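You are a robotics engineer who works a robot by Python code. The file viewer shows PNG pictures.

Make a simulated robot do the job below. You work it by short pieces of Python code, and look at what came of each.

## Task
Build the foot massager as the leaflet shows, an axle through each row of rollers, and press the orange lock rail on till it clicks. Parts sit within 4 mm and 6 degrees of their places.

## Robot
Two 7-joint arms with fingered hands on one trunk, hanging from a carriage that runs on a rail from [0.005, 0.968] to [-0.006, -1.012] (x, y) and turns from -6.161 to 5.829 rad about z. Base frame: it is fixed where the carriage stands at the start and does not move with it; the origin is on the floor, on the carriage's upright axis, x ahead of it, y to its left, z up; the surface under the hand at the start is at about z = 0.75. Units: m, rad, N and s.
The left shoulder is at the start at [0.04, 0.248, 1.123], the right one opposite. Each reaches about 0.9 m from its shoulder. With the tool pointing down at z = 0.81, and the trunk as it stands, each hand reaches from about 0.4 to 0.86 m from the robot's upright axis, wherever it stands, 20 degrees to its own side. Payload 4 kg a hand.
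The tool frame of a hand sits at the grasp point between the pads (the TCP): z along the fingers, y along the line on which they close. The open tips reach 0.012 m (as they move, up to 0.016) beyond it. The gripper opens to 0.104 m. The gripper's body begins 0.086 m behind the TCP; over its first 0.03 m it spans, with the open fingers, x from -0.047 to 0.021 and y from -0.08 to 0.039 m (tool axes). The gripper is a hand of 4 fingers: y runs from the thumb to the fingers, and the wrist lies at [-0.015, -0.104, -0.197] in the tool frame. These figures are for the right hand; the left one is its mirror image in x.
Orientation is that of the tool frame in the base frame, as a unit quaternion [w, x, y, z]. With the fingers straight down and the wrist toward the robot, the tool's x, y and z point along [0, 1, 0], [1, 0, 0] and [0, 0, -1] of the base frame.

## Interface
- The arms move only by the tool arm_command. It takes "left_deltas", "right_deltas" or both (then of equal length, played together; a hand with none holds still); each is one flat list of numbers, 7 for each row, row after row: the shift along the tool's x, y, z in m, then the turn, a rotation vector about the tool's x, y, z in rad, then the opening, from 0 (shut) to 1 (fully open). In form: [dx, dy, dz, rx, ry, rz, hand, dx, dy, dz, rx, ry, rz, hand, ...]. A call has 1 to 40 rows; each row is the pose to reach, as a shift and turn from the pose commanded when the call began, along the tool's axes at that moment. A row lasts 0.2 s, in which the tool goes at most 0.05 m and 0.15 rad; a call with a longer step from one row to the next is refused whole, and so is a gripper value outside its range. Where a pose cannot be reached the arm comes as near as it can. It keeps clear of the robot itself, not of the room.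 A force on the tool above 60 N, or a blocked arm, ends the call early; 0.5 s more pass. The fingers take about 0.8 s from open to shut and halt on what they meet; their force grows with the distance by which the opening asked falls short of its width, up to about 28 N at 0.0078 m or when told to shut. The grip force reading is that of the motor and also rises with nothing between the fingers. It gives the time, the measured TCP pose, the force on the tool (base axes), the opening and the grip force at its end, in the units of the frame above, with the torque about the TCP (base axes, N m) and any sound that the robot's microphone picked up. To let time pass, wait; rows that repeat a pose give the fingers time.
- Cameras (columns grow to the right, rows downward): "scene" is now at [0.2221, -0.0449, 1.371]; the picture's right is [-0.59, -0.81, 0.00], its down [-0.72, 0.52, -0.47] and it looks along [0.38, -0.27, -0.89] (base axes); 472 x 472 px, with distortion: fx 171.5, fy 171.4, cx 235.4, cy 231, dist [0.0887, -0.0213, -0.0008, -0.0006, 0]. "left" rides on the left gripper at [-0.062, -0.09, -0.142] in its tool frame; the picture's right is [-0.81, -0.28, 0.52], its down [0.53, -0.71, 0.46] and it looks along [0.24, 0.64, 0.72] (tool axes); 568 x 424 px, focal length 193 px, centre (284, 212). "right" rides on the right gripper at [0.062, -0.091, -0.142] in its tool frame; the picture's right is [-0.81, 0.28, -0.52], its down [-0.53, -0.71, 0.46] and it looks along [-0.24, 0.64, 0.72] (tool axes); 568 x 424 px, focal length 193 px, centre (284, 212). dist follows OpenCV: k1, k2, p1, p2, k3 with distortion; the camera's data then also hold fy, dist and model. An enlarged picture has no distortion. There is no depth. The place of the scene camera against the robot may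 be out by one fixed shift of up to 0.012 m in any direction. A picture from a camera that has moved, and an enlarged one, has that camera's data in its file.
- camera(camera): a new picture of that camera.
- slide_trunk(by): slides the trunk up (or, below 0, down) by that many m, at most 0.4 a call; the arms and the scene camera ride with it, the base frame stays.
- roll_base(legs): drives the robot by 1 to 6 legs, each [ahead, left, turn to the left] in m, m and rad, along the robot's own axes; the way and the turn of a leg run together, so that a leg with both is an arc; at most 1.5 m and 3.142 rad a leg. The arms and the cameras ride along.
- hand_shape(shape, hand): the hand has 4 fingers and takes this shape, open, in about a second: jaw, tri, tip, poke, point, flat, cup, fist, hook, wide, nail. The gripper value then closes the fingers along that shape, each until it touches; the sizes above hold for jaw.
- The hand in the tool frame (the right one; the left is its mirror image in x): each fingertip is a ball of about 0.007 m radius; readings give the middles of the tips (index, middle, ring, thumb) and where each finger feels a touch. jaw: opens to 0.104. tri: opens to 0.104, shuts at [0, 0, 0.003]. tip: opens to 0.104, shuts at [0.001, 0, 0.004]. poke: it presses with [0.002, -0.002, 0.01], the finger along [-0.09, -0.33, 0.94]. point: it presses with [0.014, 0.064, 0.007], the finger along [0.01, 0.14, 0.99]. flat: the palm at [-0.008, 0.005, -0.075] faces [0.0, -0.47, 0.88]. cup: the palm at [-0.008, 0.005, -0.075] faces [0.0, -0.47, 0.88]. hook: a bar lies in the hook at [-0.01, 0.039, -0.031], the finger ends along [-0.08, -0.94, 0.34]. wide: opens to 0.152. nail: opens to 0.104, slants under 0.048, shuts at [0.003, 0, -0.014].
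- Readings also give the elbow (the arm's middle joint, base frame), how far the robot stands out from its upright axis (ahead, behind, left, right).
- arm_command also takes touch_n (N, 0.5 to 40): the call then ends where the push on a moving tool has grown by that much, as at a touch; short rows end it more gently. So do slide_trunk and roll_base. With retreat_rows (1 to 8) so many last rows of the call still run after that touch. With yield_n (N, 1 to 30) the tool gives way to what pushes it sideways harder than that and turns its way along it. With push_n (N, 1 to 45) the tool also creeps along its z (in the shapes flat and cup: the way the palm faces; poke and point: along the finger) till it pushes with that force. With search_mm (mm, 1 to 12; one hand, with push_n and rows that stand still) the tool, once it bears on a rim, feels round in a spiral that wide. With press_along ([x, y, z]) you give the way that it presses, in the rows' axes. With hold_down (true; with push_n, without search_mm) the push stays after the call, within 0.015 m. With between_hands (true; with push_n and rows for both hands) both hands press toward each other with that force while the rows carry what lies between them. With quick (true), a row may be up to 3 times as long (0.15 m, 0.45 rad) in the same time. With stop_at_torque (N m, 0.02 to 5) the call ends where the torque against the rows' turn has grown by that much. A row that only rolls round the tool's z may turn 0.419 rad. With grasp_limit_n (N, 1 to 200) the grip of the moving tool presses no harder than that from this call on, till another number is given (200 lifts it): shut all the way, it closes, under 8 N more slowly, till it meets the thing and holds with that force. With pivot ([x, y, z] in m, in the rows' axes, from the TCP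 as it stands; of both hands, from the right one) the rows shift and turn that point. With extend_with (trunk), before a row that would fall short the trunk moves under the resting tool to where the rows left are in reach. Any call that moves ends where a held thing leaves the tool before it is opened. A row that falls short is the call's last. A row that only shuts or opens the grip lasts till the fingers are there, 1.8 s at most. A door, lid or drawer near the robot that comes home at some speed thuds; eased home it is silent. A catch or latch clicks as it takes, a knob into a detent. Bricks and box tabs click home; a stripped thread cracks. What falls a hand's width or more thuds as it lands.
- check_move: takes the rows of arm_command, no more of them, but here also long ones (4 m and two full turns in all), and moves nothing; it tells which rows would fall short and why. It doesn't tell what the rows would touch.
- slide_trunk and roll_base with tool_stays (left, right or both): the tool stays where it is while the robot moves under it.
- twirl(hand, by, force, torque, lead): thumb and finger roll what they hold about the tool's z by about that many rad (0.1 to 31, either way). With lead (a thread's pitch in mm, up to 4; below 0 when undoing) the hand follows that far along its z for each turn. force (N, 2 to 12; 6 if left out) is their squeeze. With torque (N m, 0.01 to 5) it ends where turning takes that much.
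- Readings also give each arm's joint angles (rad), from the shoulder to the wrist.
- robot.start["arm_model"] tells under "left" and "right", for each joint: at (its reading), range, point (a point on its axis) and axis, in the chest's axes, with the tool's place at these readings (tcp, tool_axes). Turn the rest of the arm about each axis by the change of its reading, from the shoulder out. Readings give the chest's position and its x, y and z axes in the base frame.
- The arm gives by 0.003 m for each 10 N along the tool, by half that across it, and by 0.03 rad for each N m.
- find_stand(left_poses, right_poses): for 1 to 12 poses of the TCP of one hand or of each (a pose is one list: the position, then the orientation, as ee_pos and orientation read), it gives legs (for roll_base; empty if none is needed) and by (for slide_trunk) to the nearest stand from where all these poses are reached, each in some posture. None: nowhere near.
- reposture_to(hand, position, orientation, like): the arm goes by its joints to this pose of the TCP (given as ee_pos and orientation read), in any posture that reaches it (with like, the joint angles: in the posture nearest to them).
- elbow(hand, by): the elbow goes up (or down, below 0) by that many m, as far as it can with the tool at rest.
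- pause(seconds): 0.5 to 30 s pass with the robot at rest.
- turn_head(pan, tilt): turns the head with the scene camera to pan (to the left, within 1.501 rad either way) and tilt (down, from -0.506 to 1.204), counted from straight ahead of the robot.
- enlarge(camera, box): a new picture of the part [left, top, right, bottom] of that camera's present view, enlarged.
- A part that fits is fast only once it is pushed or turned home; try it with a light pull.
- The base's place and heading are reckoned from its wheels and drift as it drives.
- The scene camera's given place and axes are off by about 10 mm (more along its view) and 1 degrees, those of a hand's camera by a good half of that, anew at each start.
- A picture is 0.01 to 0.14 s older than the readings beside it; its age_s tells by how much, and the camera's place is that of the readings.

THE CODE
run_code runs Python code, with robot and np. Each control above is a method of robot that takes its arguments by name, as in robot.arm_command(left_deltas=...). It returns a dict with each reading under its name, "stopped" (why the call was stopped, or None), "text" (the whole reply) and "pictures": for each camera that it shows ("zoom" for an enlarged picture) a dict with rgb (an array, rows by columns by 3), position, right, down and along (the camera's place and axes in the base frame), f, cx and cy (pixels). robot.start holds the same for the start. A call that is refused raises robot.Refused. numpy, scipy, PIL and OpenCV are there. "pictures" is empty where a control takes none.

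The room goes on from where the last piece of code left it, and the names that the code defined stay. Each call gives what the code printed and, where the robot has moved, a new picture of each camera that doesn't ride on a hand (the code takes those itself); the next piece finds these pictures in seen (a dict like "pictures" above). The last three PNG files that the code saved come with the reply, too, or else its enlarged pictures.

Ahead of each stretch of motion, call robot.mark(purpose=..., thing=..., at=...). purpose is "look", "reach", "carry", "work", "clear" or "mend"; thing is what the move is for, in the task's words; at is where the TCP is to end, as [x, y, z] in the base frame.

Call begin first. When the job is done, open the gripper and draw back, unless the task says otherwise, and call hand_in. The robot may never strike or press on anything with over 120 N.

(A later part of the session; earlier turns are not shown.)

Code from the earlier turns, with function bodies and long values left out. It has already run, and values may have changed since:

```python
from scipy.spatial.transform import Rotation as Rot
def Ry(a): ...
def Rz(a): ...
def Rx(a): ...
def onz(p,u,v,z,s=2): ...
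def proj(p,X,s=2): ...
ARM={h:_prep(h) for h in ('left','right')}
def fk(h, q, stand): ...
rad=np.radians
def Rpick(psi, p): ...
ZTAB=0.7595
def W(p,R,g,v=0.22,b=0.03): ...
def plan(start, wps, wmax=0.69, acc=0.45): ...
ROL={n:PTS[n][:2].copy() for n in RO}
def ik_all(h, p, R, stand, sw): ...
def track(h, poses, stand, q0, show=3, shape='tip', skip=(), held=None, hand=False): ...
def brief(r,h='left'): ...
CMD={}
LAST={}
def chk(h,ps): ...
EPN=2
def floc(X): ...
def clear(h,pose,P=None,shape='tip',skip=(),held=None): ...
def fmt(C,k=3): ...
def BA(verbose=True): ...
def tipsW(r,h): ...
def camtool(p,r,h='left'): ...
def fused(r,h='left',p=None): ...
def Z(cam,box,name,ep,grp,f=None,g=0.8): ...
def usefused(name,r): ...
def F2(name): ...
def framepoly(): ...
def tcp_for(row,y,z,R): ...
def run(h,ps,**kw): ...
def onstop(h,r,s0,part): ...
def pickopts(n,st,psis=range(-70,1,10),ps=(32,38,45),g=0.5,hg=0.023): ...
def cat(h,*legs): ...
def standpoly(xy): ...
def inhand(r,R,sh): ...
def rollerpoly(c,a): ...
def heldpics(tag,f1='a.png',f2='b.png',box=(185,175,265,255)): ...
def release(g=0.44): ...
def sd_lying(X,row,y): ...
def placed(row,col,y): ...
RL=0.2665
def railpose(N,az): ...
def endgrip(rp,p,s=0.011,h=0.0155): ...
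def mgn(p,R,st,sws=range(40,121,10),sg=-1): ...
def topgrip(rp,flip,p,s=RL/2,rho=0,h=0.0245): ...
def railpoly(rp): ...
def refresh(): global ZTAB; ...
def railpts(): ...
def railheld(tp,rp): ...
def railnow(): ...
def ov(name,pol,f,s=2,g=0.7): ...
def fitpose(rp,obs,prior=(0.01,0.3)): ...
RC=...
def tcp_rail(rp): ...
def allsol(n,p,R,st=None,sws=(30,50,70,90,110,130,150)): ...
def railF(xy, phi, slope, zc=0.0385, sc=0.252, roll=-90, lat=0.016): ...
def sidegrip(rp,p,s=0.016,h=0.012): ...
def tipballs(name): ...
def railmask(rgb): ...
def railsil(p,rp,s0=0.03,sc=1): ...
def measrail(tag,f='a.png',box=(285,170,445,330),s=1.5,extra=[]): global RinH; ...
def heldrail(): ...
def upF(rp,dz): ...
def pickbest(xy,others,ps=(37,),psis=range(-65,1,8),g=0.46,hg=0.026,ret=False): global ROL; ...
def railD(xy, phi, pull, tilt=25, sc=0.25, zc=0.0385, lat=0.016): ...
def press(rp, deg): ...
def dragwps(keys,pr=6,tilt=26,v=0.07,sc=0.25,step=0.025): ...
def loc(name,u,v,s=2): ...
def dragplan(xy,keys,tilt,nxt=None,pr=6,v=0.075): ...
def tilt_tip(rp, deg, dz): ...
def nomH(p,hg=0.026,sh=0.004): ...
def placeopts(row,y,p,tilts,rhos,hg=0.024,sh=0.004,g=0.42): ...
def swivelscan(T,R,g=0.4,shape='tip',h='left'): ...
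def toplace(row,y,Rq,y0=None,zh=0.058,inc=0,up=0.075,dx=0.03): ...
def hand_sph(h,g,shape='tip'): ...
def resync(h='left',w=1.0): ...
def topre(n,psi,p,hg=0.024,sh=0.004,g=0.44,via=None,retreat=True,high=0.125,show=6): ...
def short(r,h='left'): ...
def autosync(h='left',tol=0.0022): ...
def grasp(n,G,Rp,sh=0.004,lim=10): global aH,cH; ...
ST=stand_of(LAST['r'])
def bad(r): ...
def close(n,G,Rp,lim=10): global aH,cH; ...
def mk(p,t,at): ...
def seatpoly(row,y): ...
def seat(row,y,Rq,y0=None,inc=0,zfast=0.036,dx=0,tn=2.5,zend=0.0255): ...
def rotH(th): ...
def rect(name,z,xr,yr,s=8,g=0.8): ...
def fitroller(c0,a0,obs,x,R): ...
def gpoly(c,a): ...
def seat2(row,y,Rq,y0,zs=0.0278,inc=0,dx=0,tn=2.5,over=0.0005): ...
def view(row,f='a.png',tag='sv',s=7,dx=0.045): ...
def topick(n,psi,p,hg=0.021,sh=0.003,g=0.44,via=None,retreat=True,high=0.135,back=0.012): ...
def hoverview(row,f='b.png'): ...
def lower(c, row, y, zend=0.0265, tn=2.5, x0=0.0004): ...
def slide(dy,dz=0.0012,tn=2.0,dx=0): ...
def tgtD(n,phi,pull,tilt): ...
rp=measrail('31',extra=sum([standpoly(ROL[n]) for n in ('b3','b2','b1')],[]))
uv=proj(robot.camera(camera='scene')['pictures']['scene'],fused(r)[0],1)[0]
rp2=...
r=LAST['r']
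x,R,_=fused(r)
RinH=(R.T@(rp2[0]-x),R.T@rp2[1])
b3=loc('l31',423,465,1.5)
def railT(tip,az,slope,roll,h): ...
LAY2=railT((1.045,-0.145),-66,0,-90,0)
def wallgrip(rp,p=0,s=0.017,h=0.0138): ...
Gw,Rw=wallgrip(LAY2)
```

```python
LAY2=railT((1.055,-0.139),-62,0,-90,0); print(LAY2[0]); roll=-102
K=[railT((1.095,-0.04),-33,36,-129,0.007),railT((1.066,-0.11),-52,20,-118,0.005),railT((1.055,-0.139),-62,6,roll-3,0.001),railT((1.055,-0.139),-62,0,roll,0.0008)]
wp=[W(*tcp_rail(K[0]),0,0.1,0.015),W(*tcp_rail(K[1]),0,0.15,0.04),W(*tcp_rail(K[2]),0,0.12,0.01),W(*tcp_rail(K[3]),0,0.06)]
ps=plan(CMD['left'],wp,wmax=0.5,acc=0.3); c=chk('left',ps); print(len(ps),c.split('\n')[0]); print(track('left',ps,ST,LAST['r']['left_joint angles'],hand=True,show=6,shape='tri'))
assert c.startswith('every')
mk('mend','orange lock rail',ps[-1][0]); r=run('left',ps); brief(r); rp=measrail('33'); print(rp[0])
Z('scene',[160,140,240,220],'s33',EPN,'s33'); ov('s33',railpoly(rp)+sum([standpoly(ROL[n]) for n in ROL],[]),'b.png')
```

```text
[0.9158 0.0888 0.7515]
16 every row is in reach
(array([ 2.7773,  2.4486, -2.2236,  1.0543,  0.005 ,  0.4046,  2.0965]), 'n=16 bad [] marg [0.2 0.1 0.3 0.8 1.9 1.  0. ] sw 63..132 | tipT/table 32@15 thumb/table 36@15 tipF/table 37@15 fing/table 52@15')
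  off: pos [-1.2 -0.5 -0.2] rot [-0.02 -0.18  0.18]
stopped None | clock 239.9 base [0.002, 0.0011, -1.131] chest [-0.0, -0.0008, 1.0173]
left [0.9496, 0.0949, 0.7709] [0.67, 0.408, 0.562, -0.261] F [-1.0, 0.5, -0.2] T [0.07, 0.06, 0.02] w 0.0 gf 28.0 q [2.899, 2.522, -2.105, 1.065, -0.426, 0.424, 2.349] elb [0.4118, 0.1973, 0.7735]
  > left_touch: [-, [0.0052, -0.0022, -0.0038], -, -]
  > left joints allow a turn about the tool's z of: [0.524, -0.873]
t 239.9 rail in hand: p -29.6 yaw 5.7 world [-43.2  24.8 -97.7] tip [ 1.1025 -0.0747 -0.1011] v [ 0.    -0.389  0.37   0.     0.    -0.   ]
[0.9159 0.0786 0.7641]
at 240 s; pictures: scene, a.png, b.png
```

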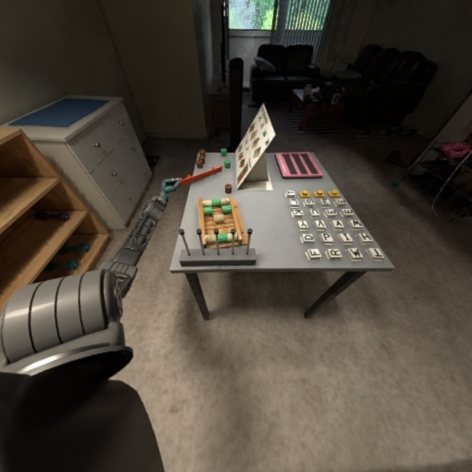

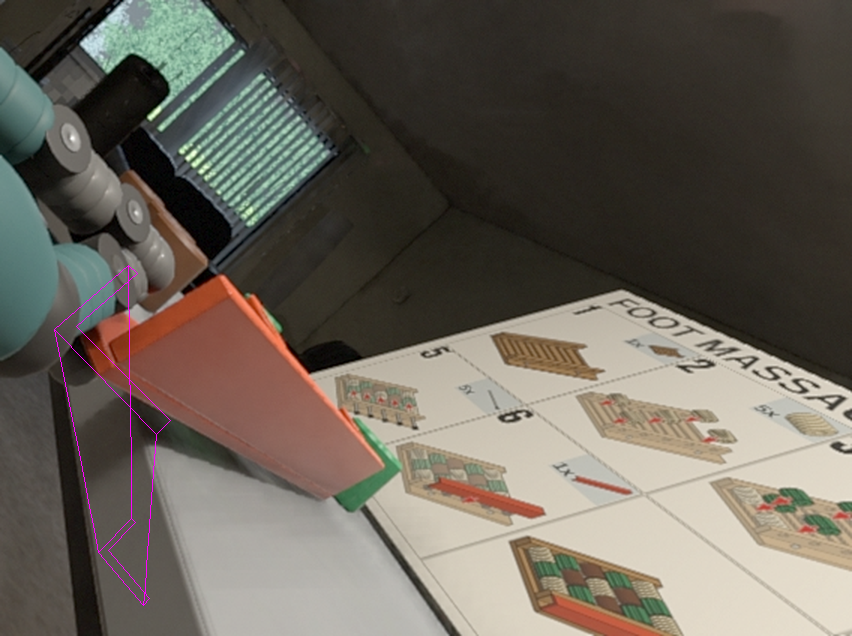

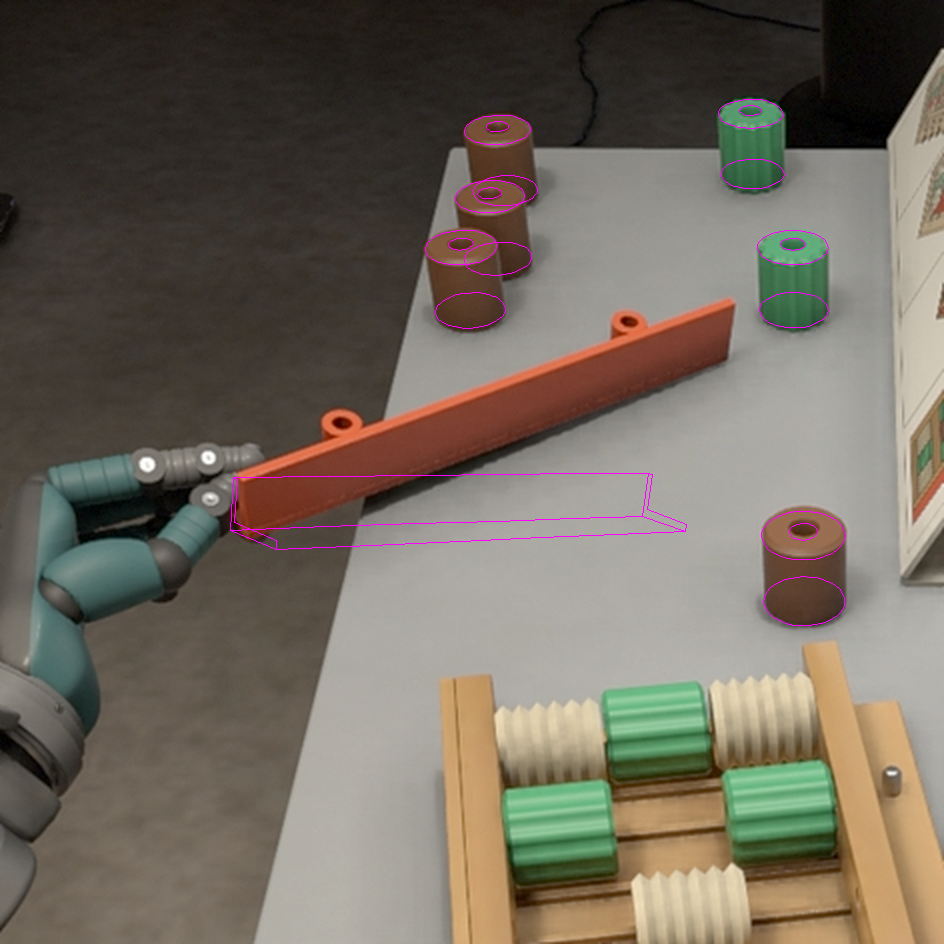

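```python
Z('left',[285,170,445,330],'l33',EPN,'l33')
a=onz(F2('s33'),237,476,ZTAB+0.0318); b=onz(F2('s33'),734,303,ZTAB+0.0318); az=np.degrees(np.arctan2(*(b-a)[1::-1])); print(a,b,az,np.linalg.norm(b-a))
rp0=(a,Rz(rad(az))@Rx(np.pi))
rp=fitpose(rp0,[('s33',(0,0,0),240,481,2),('s33',(RL,0,0),735,304,2),('s33',(RL,0,0.0318),727,359,2),('s33',RC['H1'],341,422,2),('s33',RC['H2'],628,322,2),('s33',(0,0,0.0318),246,539,2),
 ('l33',(0,0,0),231,283,1.5),('l33',(0,0,0.0318),101,377,1.5),('l33',(RL,0,0),386,466,1.5),('l33',(RL,0,0.0318),328,499,1.5)],(0.01,0.1))
print(rp[0],np.degrees(Rot.from_matrix(rp[1]).as_euler('ZYX')))
ov('l33',railpoly(rp),'a.png',1.5); ov('s33',railpoly(rp),'b.png')
```

```text
[0.943  0.0962 0.7833] [ 1.0917 -0.1173  0.7833] -55.151604912873545 0.2600869073376393
fit [ -5.8  21.7 -11.7] [ 9.5 -2.8 -4.2] res [ 0.2 -0.4 -0.3 -0.   0.6  0.2 -0.6  0.8 -0.5  0.4  0.6 -0.3 -0.3  1.2
  0.3 -1.4 -0.3 -0.3  0.6 -0. ]
[0.9219 0.0885 0.795 ] [ -50.6944    2.481  -170.3615]
at 240 s; pictures: a.png, b.png
```

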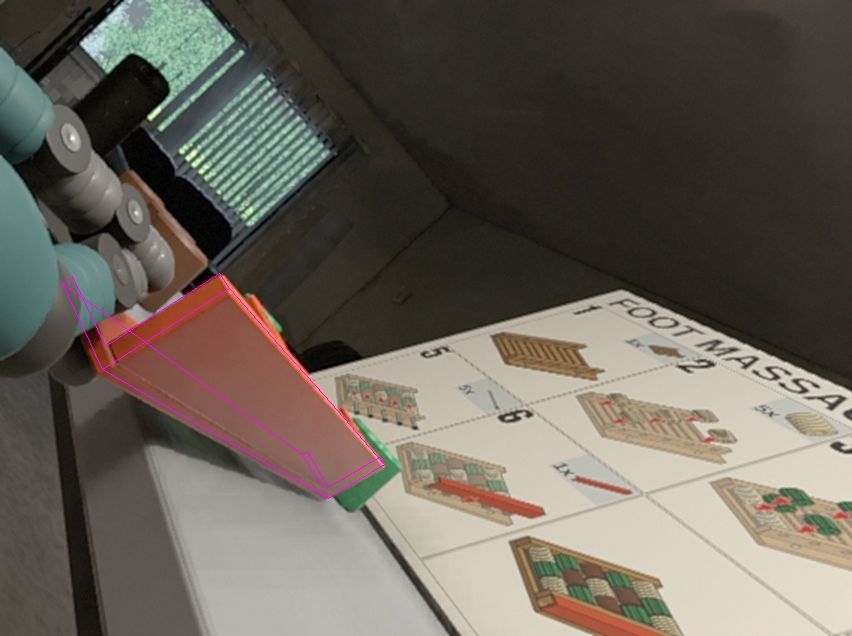

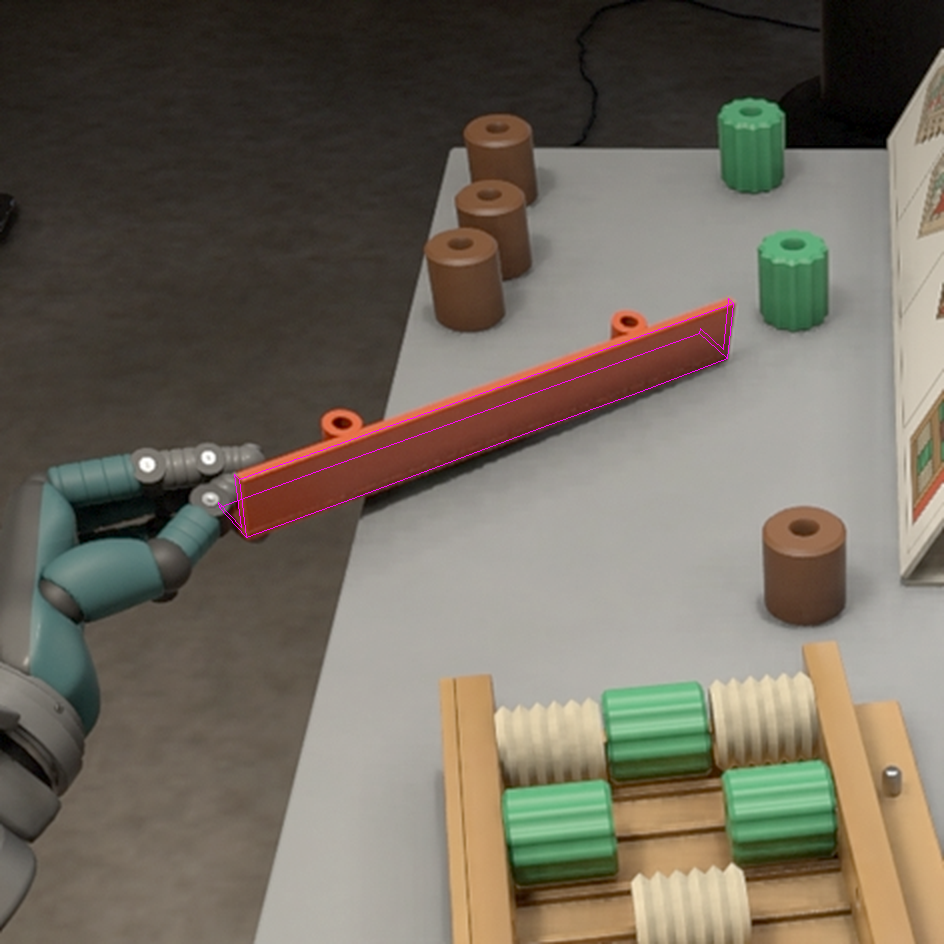

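```python
r=LAST['r']; x,R,_=fused(r); print(r['left_fingertips'])
for t in r['left_fingertips']: print(np.round(rp[1].T@(x+R@np.array(t)-rp[0])*1000,1), np.round(x+R@np.array(t),4))
def flatgrip(rp,p=0,s=0.017,lat=0.0128):
    az=np.degrees(np.arctan2(rp[1][1,0],rp[1][0,0])); R=Rz(rad(az))@Ry(rad(p))@np.array([[0,-1,0],[0,0,-1],[1,0,0.]]).T
    return rp[0]+rp[1]@np.array([s,-lat,0.0303])-R[:,2]*0.003+R[:,1]*0.0007,R
az=-50.7; UP=(np.array([0.926,0.0915,ZTAB+0.0318]),Rz(rad(az))@Rx(np.pi))
Gw,Rw=flatgrip(UP); print(Gw,np.round(Rw,2),np.linalg.det(Rw)); allsol('flat',Gw,Rw,sws=(50,70,90,110,130)); print(fmt(clear('left',(Gw,Rw,0.2)),4))
RinH=(Rw.T@(UP[0]-Gw),Rw.T@UP[1]); PIN=np.array([0.017,-0.0128,0.0303])
def railD(xy,phi,pull,tilt=20,sc=0.25,zc=0.0385,lat=0.0115):
    # rail upside down: the plate's outer face is the underside, tilted toward azimuth 'pull'
    d=np.array([np.cos(rad(pull)),np.sin(rad(pull)),0]); n=d*np.sin(rad(tilt))-np.array([0,0,np.cos(rad(tilt))])
    ax=np.array([np.cos(rad(phi)),np.sin(rad(phi)),0]); ax[2]=-(ax[:2]@n[:2])/n[2]; ax/=np.linalg.norm(ax)
    R=np.stack([ax,np.cross(n,ax),n],1); c=np.r_[np.array(xy)-0.016*d[:2],ZTAB+zc]
    return (c-R@np.array([sc,-lat,0.0318]),R)
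def press(rp,deg):
    piv=rp[0]+rp[1]@PIN; R=rp[1]@Ry(rad(-deg)); return (piv-R@PIN,R)
t=railD(ROL['g1'],-10,170,20); print((press(t,5)[0]+press(t,5)[1]@[RL,0,0.0318])[2]-(t[0]+t[1]@[RL,0,0.0318])[2])
for n,phi,tilt,pr in (('g1',-10,20,0),('g1',-10,20,-6),('g1',-10,16,0),('g1',-14,16,3),('g1',-6,16,3),('g1',-10,13,3),('b1',0,20,3),('b1',4,20,3),('b1',4,16,3)):
    T=tcp_rail(press(railD(ROL[n],phi,180+phi,tilt),pr)); print(n,phi,tilt,pr,np.round(T[0],3),[np.round(q,2) for q in ik_all('left',*T,ST,rad(95)) if q[5]<0][:1])
```

```text
[[-0.0119, 0.0051, 0.0053], [0.0095, -0.011, -0.0042], [0.0259, -0.004, -0.0664], [-0.0049, 0.0037, -0.0013]]
[ 18.2 -24.6  14.9] [0.9538 0.0917 0.7836]
[  9.6 -11.3  38.5] [0.9406 0.0935 0.7585]
[-49.7 -25.9  60.1] [0.9165 0.1512 0.7423]
[ 12.3 -24.4  22.6] [0.9508 0.0972 0.7763]
[0.9448 0.0888 0.7523] [[-0.77  0.    0.63]
 [-0.63  0.   -0.77]
 [ 0.   -1.    0.  ]] 0.9999999999999998
flat [0.945 0.089 0.752] 
    sw50 mg0.6 [ 1.2  1.9 -1.9  1.1  0.2  0.6 -1.6]
    sw70 mg0.1 [ 1.7  1.9 -2.1  1.1  2.7 -0.6  1.8]
    sw70 mg0.4 [ 1.7  1.9 -2.1  1.1 -0.4  0.6 -1.3]
    sw90 mg0.4 [ 2.1  2.  -2.2  1.1  2.3 -0.7  2. ]
    sw90 mg0.4 [ 2.1  2.  -2.2  1.1 -0.9  0.7 -1.1]
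    sw110 mg0.4 [ 2.4  2.1 -2.2  1.1  1.9 -0.9  2.2]
    sw110 mg0.4 [ 2.4  2.1 -2.2  1.1 -1.3  0.9 -1. ]
    sw130 mg0.7 [-0.5  0.9  1.1  1.1  1.5 -1.   2.2]
    sw130 mg0.7 [-0.5  0.9  1.1  1.1 -1.6  1.  -1. ]
tipF/table 24 tipT/table 30 curl/table 34 fing/table 35
-0.02005915329392627
g1 -10 20 0 [ 1.086 -0.086  0.871] []
g1 -10 20 -6 [ 1.086 -0.086  0.871] []
g1 -10 16 0 [ 1.081 -0.085  0.856] []
g1 -14 16 3 [ 1.084 -0.071  0.856] []
g1 -6 16 3 [ 1.079 -0.1    0.856] []
g1 -10 13 3 [ 1.078 -0.085  0.844] []
b1 0 20 3 [1.062 0.014 0.872] []
b1 4 20 3 [ 1.062 -0.     0.872] []
b1 4 16 3 [ 1.057 -0.001  0.856] [array([ 1.51,  1.24, -1.43,  0.48,  1.21, -1.06, -2.63])]
at 240 s; pictures: none, as the robot has not moved
```

```python
m=ARM['left']; print(m['dd'][:14],np.linspace(0.035,2.5,80)[:14]); S0=fk('left',LAST['r']['left_joint angles'],ST)[2][1]; print(S0)
def wristd(T,st): 
    S=fk('left',np.zeros(7),st)[2][1]; w=T[0]+T[1]@m['R'].T@(m['pt'][5]-m['tcp']); return np.linalg.norm(w-S),w
for n in ('g1','b1'):
  for st in (ST,(-0.1,-1.3,1.018),(-0.15,-1.4,1.018)):
    for tilt,pr,sc in ((18,6,0.255),(15,6,0.258),(12,8,0.26),(9,8,0.26)):
        b=min([(wristd(tcp_rail(press(railD(ROL[n],phi,180+phi,tilt,sc),pr)),st)[0],phi) for phi in range(-20,11,2)])
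        print(n,np.round(st,2),tilt,pr,sc,np.round(b,3))
```

```text
[0.6769 0.6776 0.6782 0.6785 0.6787 0.6787 0.6786 0.6783 0.6779 0.6772
 0.6765 0.6755 0.6744 0.6731] [0.035  0.0662 0.0974 0.1286 0.1598 0.191  0.2222 0.2534 0.2846 0.3158
 0.347  0.3782 0.4094 0.4406]
[0.2413 0.0691 1.0181]
g1 [-0.   -1.13  1.02] 18 6 0.255 [  0.714 -12.   ]
g1 [-0.   -1.13  1.02] 15 6 0.258 [  0.698 -12.   ]
g1 [-0.   -1.13  1.02] 12 8 0.26 [  0.69 -12.  ]
g1 [-0.   -1.13  1.02] 9 8 0.26 [  0.68 -12.  ]
g1 [-0.1  -1.3   1.02] 18 6 0.255 [ 0.69 -6.  ]
g1 [-0.1  -1.3   1.02] 15 6 0.258 [ 0.674 -4.   ]
g1 [-0.1  -1.3   1.02] 12 8 0.26 [ 0.666 -4.   ]
g1 [-0.1  -1.3   1.02] 9 8 0.26 [ 0.656 -4.   ]
g1 [-0.15 -1.4   1.02] 18 6 0.255 [0.688 0.   ]
g1 [-0.15 -1.4   1.02] 15 6 0.258 [0.672 0.   ]
g1 [-0.15 -1.4   1.02] 12 8 0.26 [0.664 0.   ]
g1 [-0.15 -1.4   1.02] 9 8 0.26 [0.654 0.   ]
b1 [-0.   -1.13  1.02] 18 6 0.255 [ 0.677 -6.   ]
b1 [-0.   -1.13  1.02] 15 6 0.258 [ 0.661 -6.   ]
b1 [-0.   -1.13  1.02] 12 8 0.26 [ 0.653 -6.   ]
b1 [-0.   -1.13  1.02] 9 8 0.26 [ 0.643 -6.   ]
b1 [-0.1  -1.3   1.02] 18 6 0.255 [0.671 2.   ]
b1 [-0.1  -1.3   1.02] 15 6 0.258 [0.655 2.   ]
b1 [-0.1  -1.3   1.02] 12 8 0.26 [0.647 2.   ]
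b1 [-0.1  -1.3   1.02] 9 8 0.26 [0.637 2.   ]
b1 [-0.15 -1.4   1.02] 18 6 0.255 [0.679 6.   ]
b1 [-0.15 -1.4   1.02] 15 6 0.258 [0.663 6.   ]
b1 [-0.15 -1.4   1.02] 12 8 0.26 [0.655 6.   ]
b1 [-0.15 -1.4   1.02] 9 8 0.26 [0.645 6.   ]
at 240 s; pictures: none, as the robot has not moved
```

```python
P0=CMD['left']; ax=np.array([np.cos(rad(az)),np.sin(rad(az)),0]); pre=Gw-0.04*ax
wp=[W(P0[0]+[0,0,-0.0135],P0[1],0,0.03,0.002),W(P0[0]+[0,0,-0.014]-0.035*ax,P0[1],0,0.06,0.01),W(pre-0.012*ax,Rw,0.3,0.15)]
ps=plan(P0,wp); c=chk('left',ps+plan(ps[-1],[W(Gw,Rw,0.2)])); print(len(ps),c.split('\n')[0]); print(track('left',ps,ST,LAST['r']['left_joint angles'],hand=True,show=6,shape='tri'))
```

```text
24 left hand would fall short: row 19, 20, 21, 22, 23, 24, 25, 26, 27 (row 19: joint 7 at its end (1 is at the shoulder); short by 0.001 m and 0.122 rad; another posture of the arm reaches the last pose; with extend_with the robot looks for a place from which the rows are in reach)
(array([ 0.5985,  1.9176, -1.7301,  1.195 , -2.3588, -0.6864,  1.1027]), 'n=24 bad [17] marg [0.1 0.  0.3 1.  0.5 1.3 0. ] sw 26..145 | tipT/table 28@1 thumb/table 34@1 tipF/table 35@1 fing/table 50@1')
at 240 s; pictures: scene
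```

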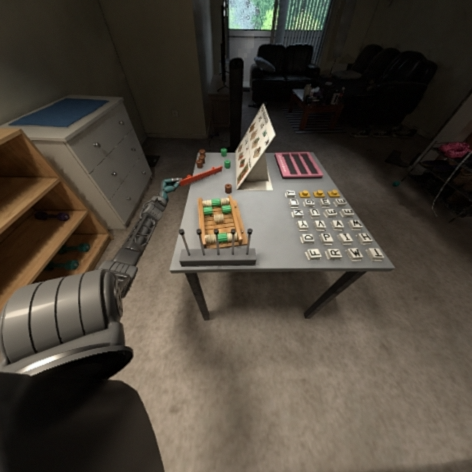

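```python
def jline(qa,qb,n,st=None):
    st=st or ST; return [fk('left',np.array(qa)*(1-t)+np.array(qb)*t,st) for t in np.linspace(0,1,n+1)]
def near(p,R,q0,sws,sg=None,st=None):
    L=[q for sw in sws for q in ik_all('left',p,R,st or ST,rad(sw)) if sg is None or np.sign(q[5])==sg]; return min(L,key=lambda q:np.sum((q-q0)**2))
q0=np.array(LAST['r']['left_joint angles']); A=P0[0]+[0,0,-0.014]-0.04*ax
qa=near(A,P0[1],q0,range(110,150,3)); print(np.round(qa,2))
qb=near(Gw-0.045*ax,Rw,qa,(100,),-1); print(np.round(qb,2))
for X,R_,P,_ in jline(qa,qb,8): print(np.round(X,3),np.round(R_[:,2],2),np.round(UP[1].T@(X-UP[0]),3),fmt(clear('left',(X,R_,0.2),P,'tri'),2))
```

```text
[ 2.79  2.56 -2.08  1.1  -0.32  0.46  2.31]
[ 2.14  2.21 -2.06  1.18  2.05 -0.79  2.09]
[0.925 0.126 0.757] [ 0.54 -0.84  0.03] [-0.027 -0.022  0.027] tipT/table 53 thumb/table 59
[0.946 0.176 0.776] [ 0.65 -0.76  0.11] [-0.052 -0.069  0.008] 
[0.962 0.215 0.783] [ 0.73 -0.67  0.15] [-0.072 -0.106  0.001] 
[0.972 0.239 0.779] [ 0.79 -0.6   0.14] [-0.085 -0.129  0.004] 
[0.977 0.246 0.769] [ 0.82 -0.57  0.11] [-0.087 -0.137  0.014] 
[0.974 0.235 0.756] [ 0.82 -0.57  0.06] [-0.08  -0.128  0.027] 
[0.964 0.208 0.746] [ 0.79 -0.62  0.01] [-0.067 -0.103  0.037] 
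[0.944 0.169 0.744] [ 0.72 -0.69 -0.01] [-0.049 -0.063  0.039] 
[0.916 0.124 0.752] [ 0.63 -0.77 -0.  ] [-0.031 -0.013  0.031] tipF/table 53
at 240 s; pictures: none, as the robot has not moved
```

```python
def Rroll(azd,p,roll):  # roll 0: thumb on top; 90: thumb toward the robot
    return Rz(rad(azd))@Ry(rad(p))@Rx(rad(roll))@np.array([[0,-1,0],[0,0,-1],[1,0,0.]]).T
print(np.round(Rroll(-50,0,90)-Rpick(-50,0),2).max(), np.degrees(Rot.from_matrix(P0[1]@np.array([[0,-1,0],[0,0,-1],[1,0,0.]])).as_euler('ZYX')))
best=None
for a1,p1,r1 in ((-45,22,80),(-50,15,80),(-40,10,80),(-50,28,70),(-55,20,60),(-35,15,90)):
    wp=[W(P0[0]+[0,0,-0.0135],P0[1],0,0.03,0.002),W(A+0.005*ax,P0[1],0,0.06,0.01),W(A-0.008*ax+[0,0,0.005],Rroll(a1,p1,r1),0.1,0.15,0.08),W(Gw-0.045*ax,Rw,0.3,0.15)]
    ps=plan(P0,wp); c=chk('left',ps+plan(ps[-1],[W(Gw,Rw,0.2)])); print((a1,p1,r1),len(ps),c.split('\n')[0][:150]); print('   ',track('left',ps,ST,LAST['r']['left_joint angles'],hand=True,show=2,shape='tri'))
```

```text
0.0 [-57.4399  -1.8751 104.5527]
(-45, 22, 80) 26 every row is in reach
    (array([ 1.9779,  2.1555, -2.0808,  1.1817,  2.2607, -0.7136,  2.0134]), 'n=26 bad [] marg [0.1 0.  0.4 1.  0.6 1.3 0.6] sw 89..145 | tipT/table 28@1 thumb/table 34@1')
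(-50, 15, 80) 25 every row is in reach
    (array([ 2.3497,  2.2732, -2.022 ,  1.1817,  1.7941, -0.9227,  2.1536]), 'n=25 bad [7] marg [0.1 0.  0.4 1.  1.1 1.1 0.5] sw 114..145 | tipT/table 28@1 thumb/table 34@1')
(-40, 10, 80) 25 every row is in reach
    (array([ 1.3439,  1.9929, -2.0085,  1.1817,  0.0083,  0.577 , -1.6047]), 'n=25 bad [7, 11] marg [0.1 0.  0.3 0.9 0.1 1.4 0.3] sw 55..145 | tipT/table 28@1 thumb/table 34@1')
(-50, 28, 70) 26 every row is in reach
    (array([ 2.0252,  2.1702, -2.0774,  1.1817,  2.1971, -0.7358,  2.0392]), 'n=26 bad [] marg [0.1 0.  0.4 1.  0.7 1.3 0.7] sw 92..145 | tipT/table 28@1 thumb/table 34@1')
(-55, 20, 60) 25 every row is in reach
    (array([ 2.1918,  2.2231, -2.0557,  1.1817,  1.9833, -0.8251,  2.1117]), 'n=25 bad [] marg [0.1 0.  0.4 1.  0.9 1.2 0.6] sw 103..145 | tipT/table 28@1 thumb/table 34@1')
(-35, 15, 90) 26 every row is in reach
    (array([ 2.1918,  2.2231, -2.0557,  1.1817,  1.9833, -0.8251,  2.1117]), 'n=26 bad [7, 10] marg [0.1 0.  0.3 0.9 0.1 1.2 0.2] sw 98..145 | tipT/table 28@1 thumb/table 34@1')
at 240 s; pictures: scene
```

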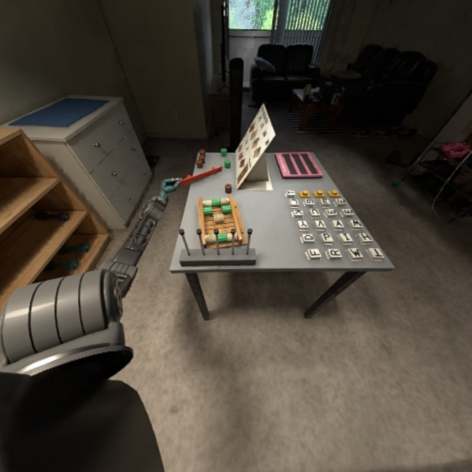

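```python
wp=[W(P0[0]+[0,0,-0.0135],P0[1],0,0.03,0.002),W(A+0.004*ax,P0[1],0,0.06)]
ps=plan(P0,wp); print(chk('left',ps).split('\n')[0]); mk('mend','orange lock rail',ps[-1][0]); r=run('left',ps); short(r)
Z('left',[285,170,445,330],'l34',EPN,'l34'); ov('l34',railpoly(UP),'a.png',1.5)
Z('scene',[165,150,230,215],'s34',EPN,'s34'); ov('s34',railpoly(UP),'b.png')
```

```text
every row is in reach
  off: pos [ 0.1 -0.   1. ] rot [-0.29 -0.31  0.18]
  t 241.5 stop None F [0.5, -0.3, 1.3] w 0.0 gf 28.4 q [2.754, 2.534, -2.129, 1.094, -0.161, 0.452, 2.206] elb [0.394, 0.2325, 0.7802] ['left_touch: [-, [0.004, -0.0013, -0.0066], -, -]']
at 242 s; pictures: scene, a.png, b.png
```

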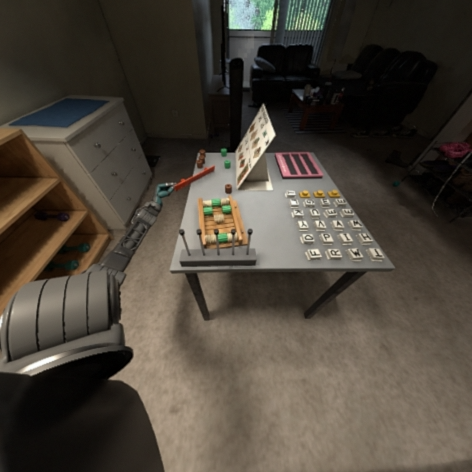

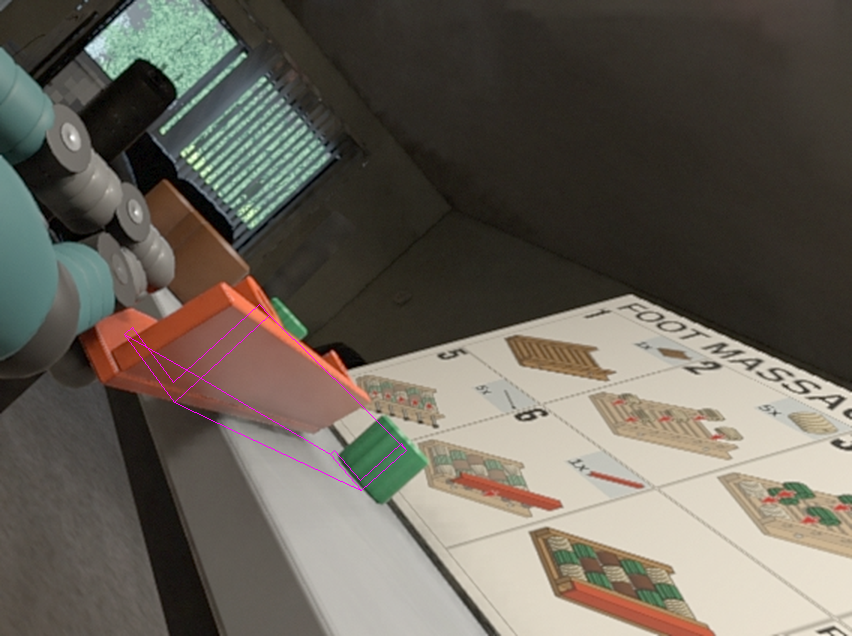

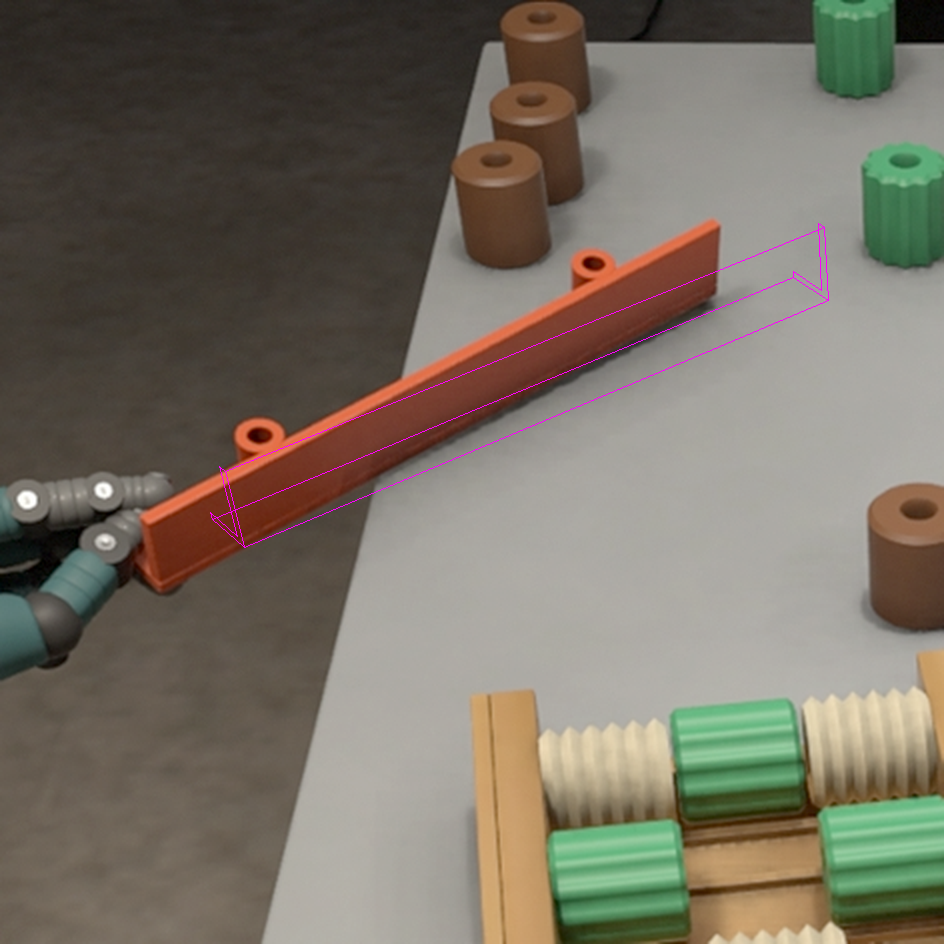

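```python
P0=CMD['left']; d=np.array([0.55,-0.835,0]); B=P0[0]+0.04*d+[0,0,0.0008]; side=np.array([0.77,0.63,0])
ps=plan(P0,[W(B,P0[1],0,0.07)]); print(chk('left',ps).split('\n')[0]); r=run('left',ps); short(r)
ps=[(B+side*0.003,P0[1],0.06),(B+side*0.007,P0[1],0.12),(B+side*0.011,P0[1],0.17),(B+side*0.012,P0[1],0.17)]
r=run('left',ps); short(r); print(r['left_fingertips'])
Z('left',[285,170,445,330],'l34',EPN,'l34'); ov('l34',railpoly(UP),'a.png',1.5)
Z('scene',[165,150,230,215],'s34',EPN,'s34'); ov('s34',railpoly(UP),'b.png')
```

```text
every row is in reach
  off: pos [-0.1 -0.6  1.2] rot [-0.24 -0.25  0.15]
  t 242.6 stop None F [0.7, 0.4, 1.8] w 0.0 gf 27.7 q [2.808, 2.461, -2.244, 1.031, 0.031, 0.426, 2.047] elb [0.4169, 0.2185, 0.7865] ['left_touch: [-, [0.0058, 0.0002, -0.0083], -, -]']
  off: pos [-1.   0.8 -0.2] rot [-0.16 -0.11  0.17]
  t 243.8 stop None F [-0.4, 0.2, 0.2] w 0.0205 gf 0.1 q [2.819, 2.421, -2.258, 0.956, 0.037, 0.461, 2.063] elb [0.4292, 0.2148, 0.7957] ['left_touch: [-, -, -, [0.0067, -0.028, 0.0055]]']
[[-0.0094, 0.0162, 0.0036], [0.0091, 0.0174, 0.0042], [0.0256, -0.007, -0.0557], [0.0009, -0.0214, 0.0031]]
at 244 s; pictures: scene, a.png, b.png
```

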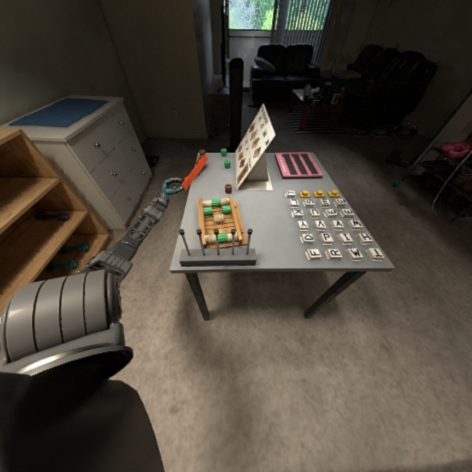

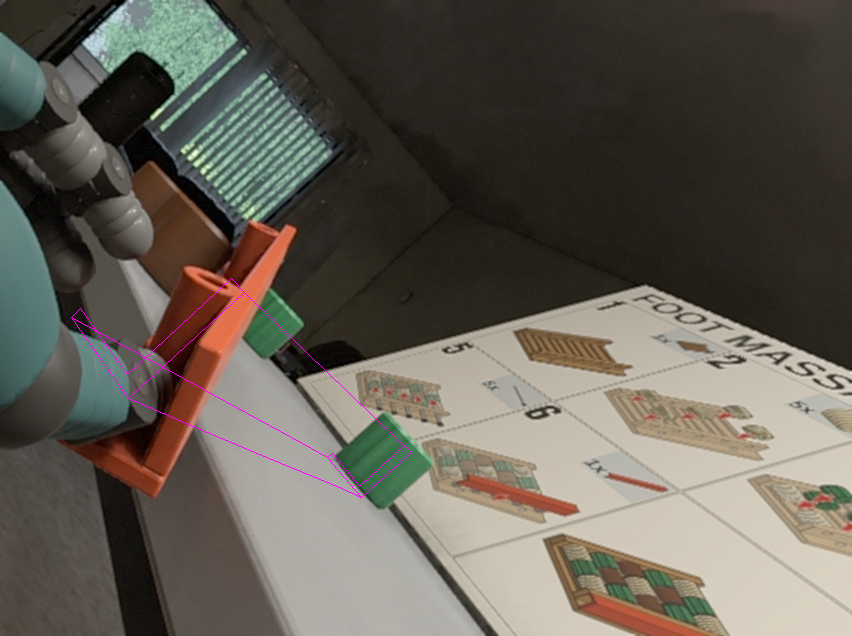

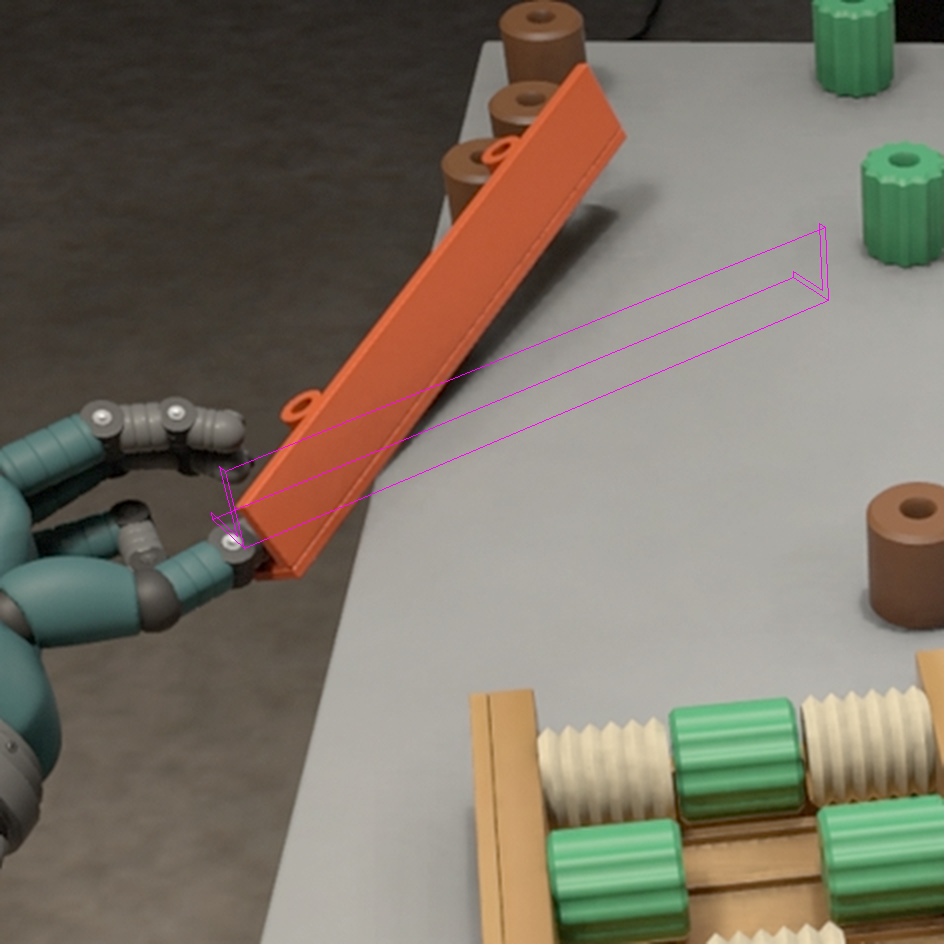

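```python
rp0=(np.array([0.915,0.075,0.775]),Rz(rad(-25))@Ry(rad(-5))@Rx(rad(160)))
rp=fitpose(rp0,[('s34',(0,0,0),248,514,2),('s34',(RL,0,0),589,66,2),('s34',(RL,0,0.0318),627,134,2),('s34',RC['H1'],301,407,2),('s34',RC['H2'],502,151,2),('s34',(0,0,0.0318),299,577,2),
 ('l34',(0,0,0),219,353,1.5),('l34',(0,0,0.0318),155,498,1.5),('l34',(RL,0,0),296,227,1.5),('l34',RC['H1'],211,281,1.5),('l34',RC['H2'],265,227,1.5)],(0.03,0.5))
print(rp[0],np.degrees(Rot.from_matrix(rp[1]).as_euler('ZYX')),'com',rp[0]+rp[1]@[RL/2,-0.006,0.021])
r=LAST['r']; x,R,_=fused(r)
for t in r['left_fingertips']: print(np.round(rp[1].T@(x+R@np.array(t)-rp[0])*1000,1), np.round(x+R@np.array(t),4))
for v in ((0,0,0.0318),(0,-0.023,0.0318),(RL,0,0.0318),(RL,-0.023,0.0318)): print(v,np.round(rp[0]+rp[1]@np.array(v)-[0,0,ZTAB],4))
print(loc('s34',483,158),loc('s34',532,99),loc('s34',541,17)); print([np.round(onz(F2('s34'),u,v,ZTAB),4) for u,v in ((484,44),(374,484),(268,940))])
ov('l34',railpoly(rp),'a.png',1.5); ov('s34',railpoly(rp),'b.png')
```

```text
fit [ -0.2 -13.5  -0.9] [-0.3  5.2  0.9] res [-1.4 -1.4  0.2 -1.7  0.3 -0.7 -0.1  0.8  0.  -0.6 -1.1  0.8  0.8  1.5
 -0.1 -0.1 -1.2  1.   0.2  0.9 -0.7  0.7]
[0.9206 0.0868 0.7713] [-24.0485 -10.2351 159.5414] com [1.0432 0.0302 0.7735]
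[ 39.  -35.5  -5.2] [0.9711 0.1026 0.7707]
[ 40.  -45.8  10.3] [0.9767 0.1047 0.7532]
[-23.4 -65.4  17. ] [0.9284 0.1439 0.7289]
[ 17.4 -14.5  19.6] [0.9428 0.0842 0.7513]
(0, 0, 0.0318) [ 0.9209  0.0744 -0.0096]
(0, -0.023, 0.0318) [ 0.931   0.0935 -0.0175]
(0.2665, 0, 0.0318) [ 1.1604 -0.0324  0.0378]
(0.2665, -0.023, 0.0318) [ 1.1705 -0.0133  0.0299]
[1.1399 0.0244] [1.1903 0.0095] [1.2658 0.0128]
[array([1.32  , 0.0487, 0.7515]), array([0.9662, 0.0511, 0.7515]), array([0.7226, 0.0503, 0.7515])]
at 244 s; pictures: a.png, b.png
```

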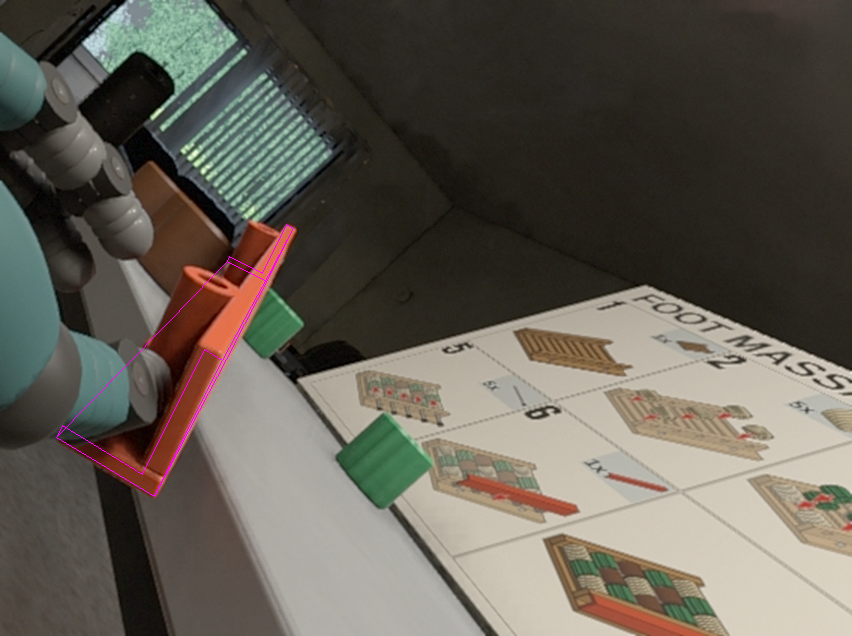

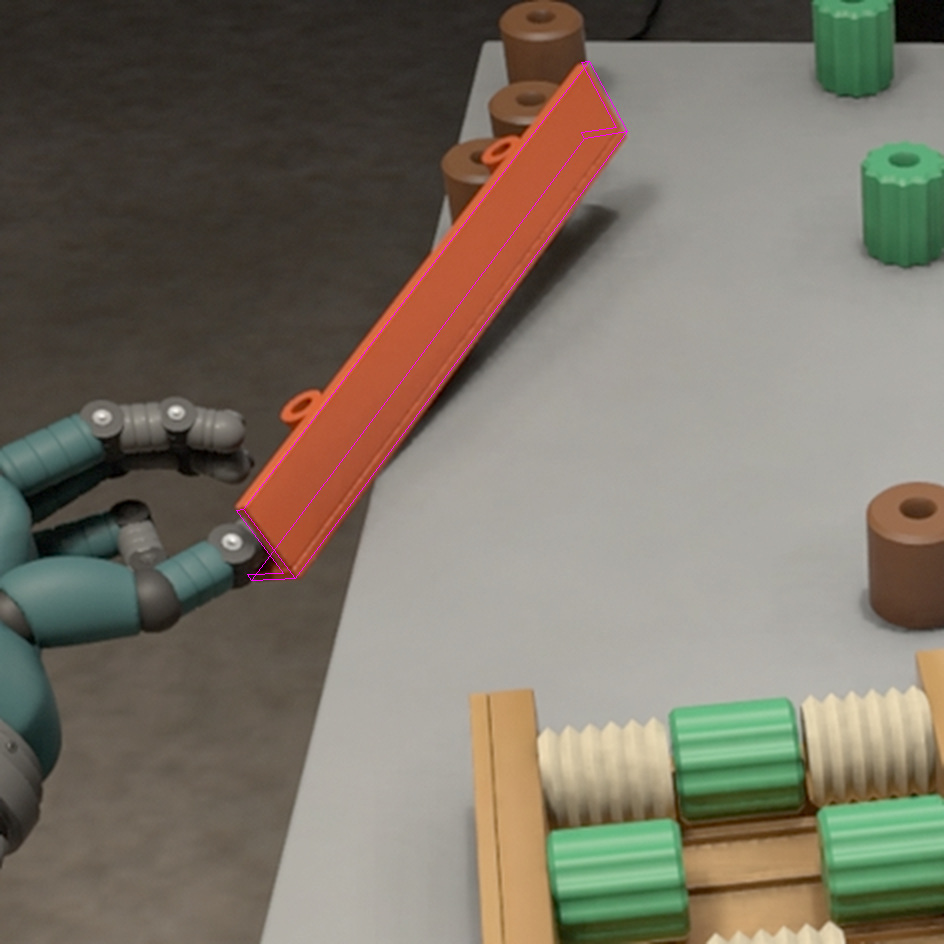

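```python
ROL['b3']=np.array([1.140,0.0244])
P0=CMD['left']; ps=plan(P0,[W(P0[0]+[0,0.002,0.0185],P0[1],0.17,0.02)],acc=0.1); print(chk('left',ps).split('\n')[0]); r=run('left',ps); short(r)
UP=(np.array([0.9215,0.0765,ZTAB+0.0318]),Rz(rad(-25.5))@Rx(np.pi))
Z('left',[285,170,445,330],'l35',EPN,'l35'); ov('l35',railpoly(UP),'a.png',1.5)
Z('scene',[165,150,230,215],'s35',EPN,'s35'); ov('s35',railpoly(UP),'b.png')
```

```text
every row is in reach
  off: pos [-0.8  1.2  0.4] rot [-0.29 -0.14  0.26]
  t 245.4 stop None F [-0.2, -0.5, 0.2] w 0.0163 gf 0.1 q [2.775, 2.416, -2.236, 1.021, 0.049, 0.414, 2.08] elb [0.4268, 0.2276, 0.802] []
at 245 s; pictures: scene, a.png, b.png
```

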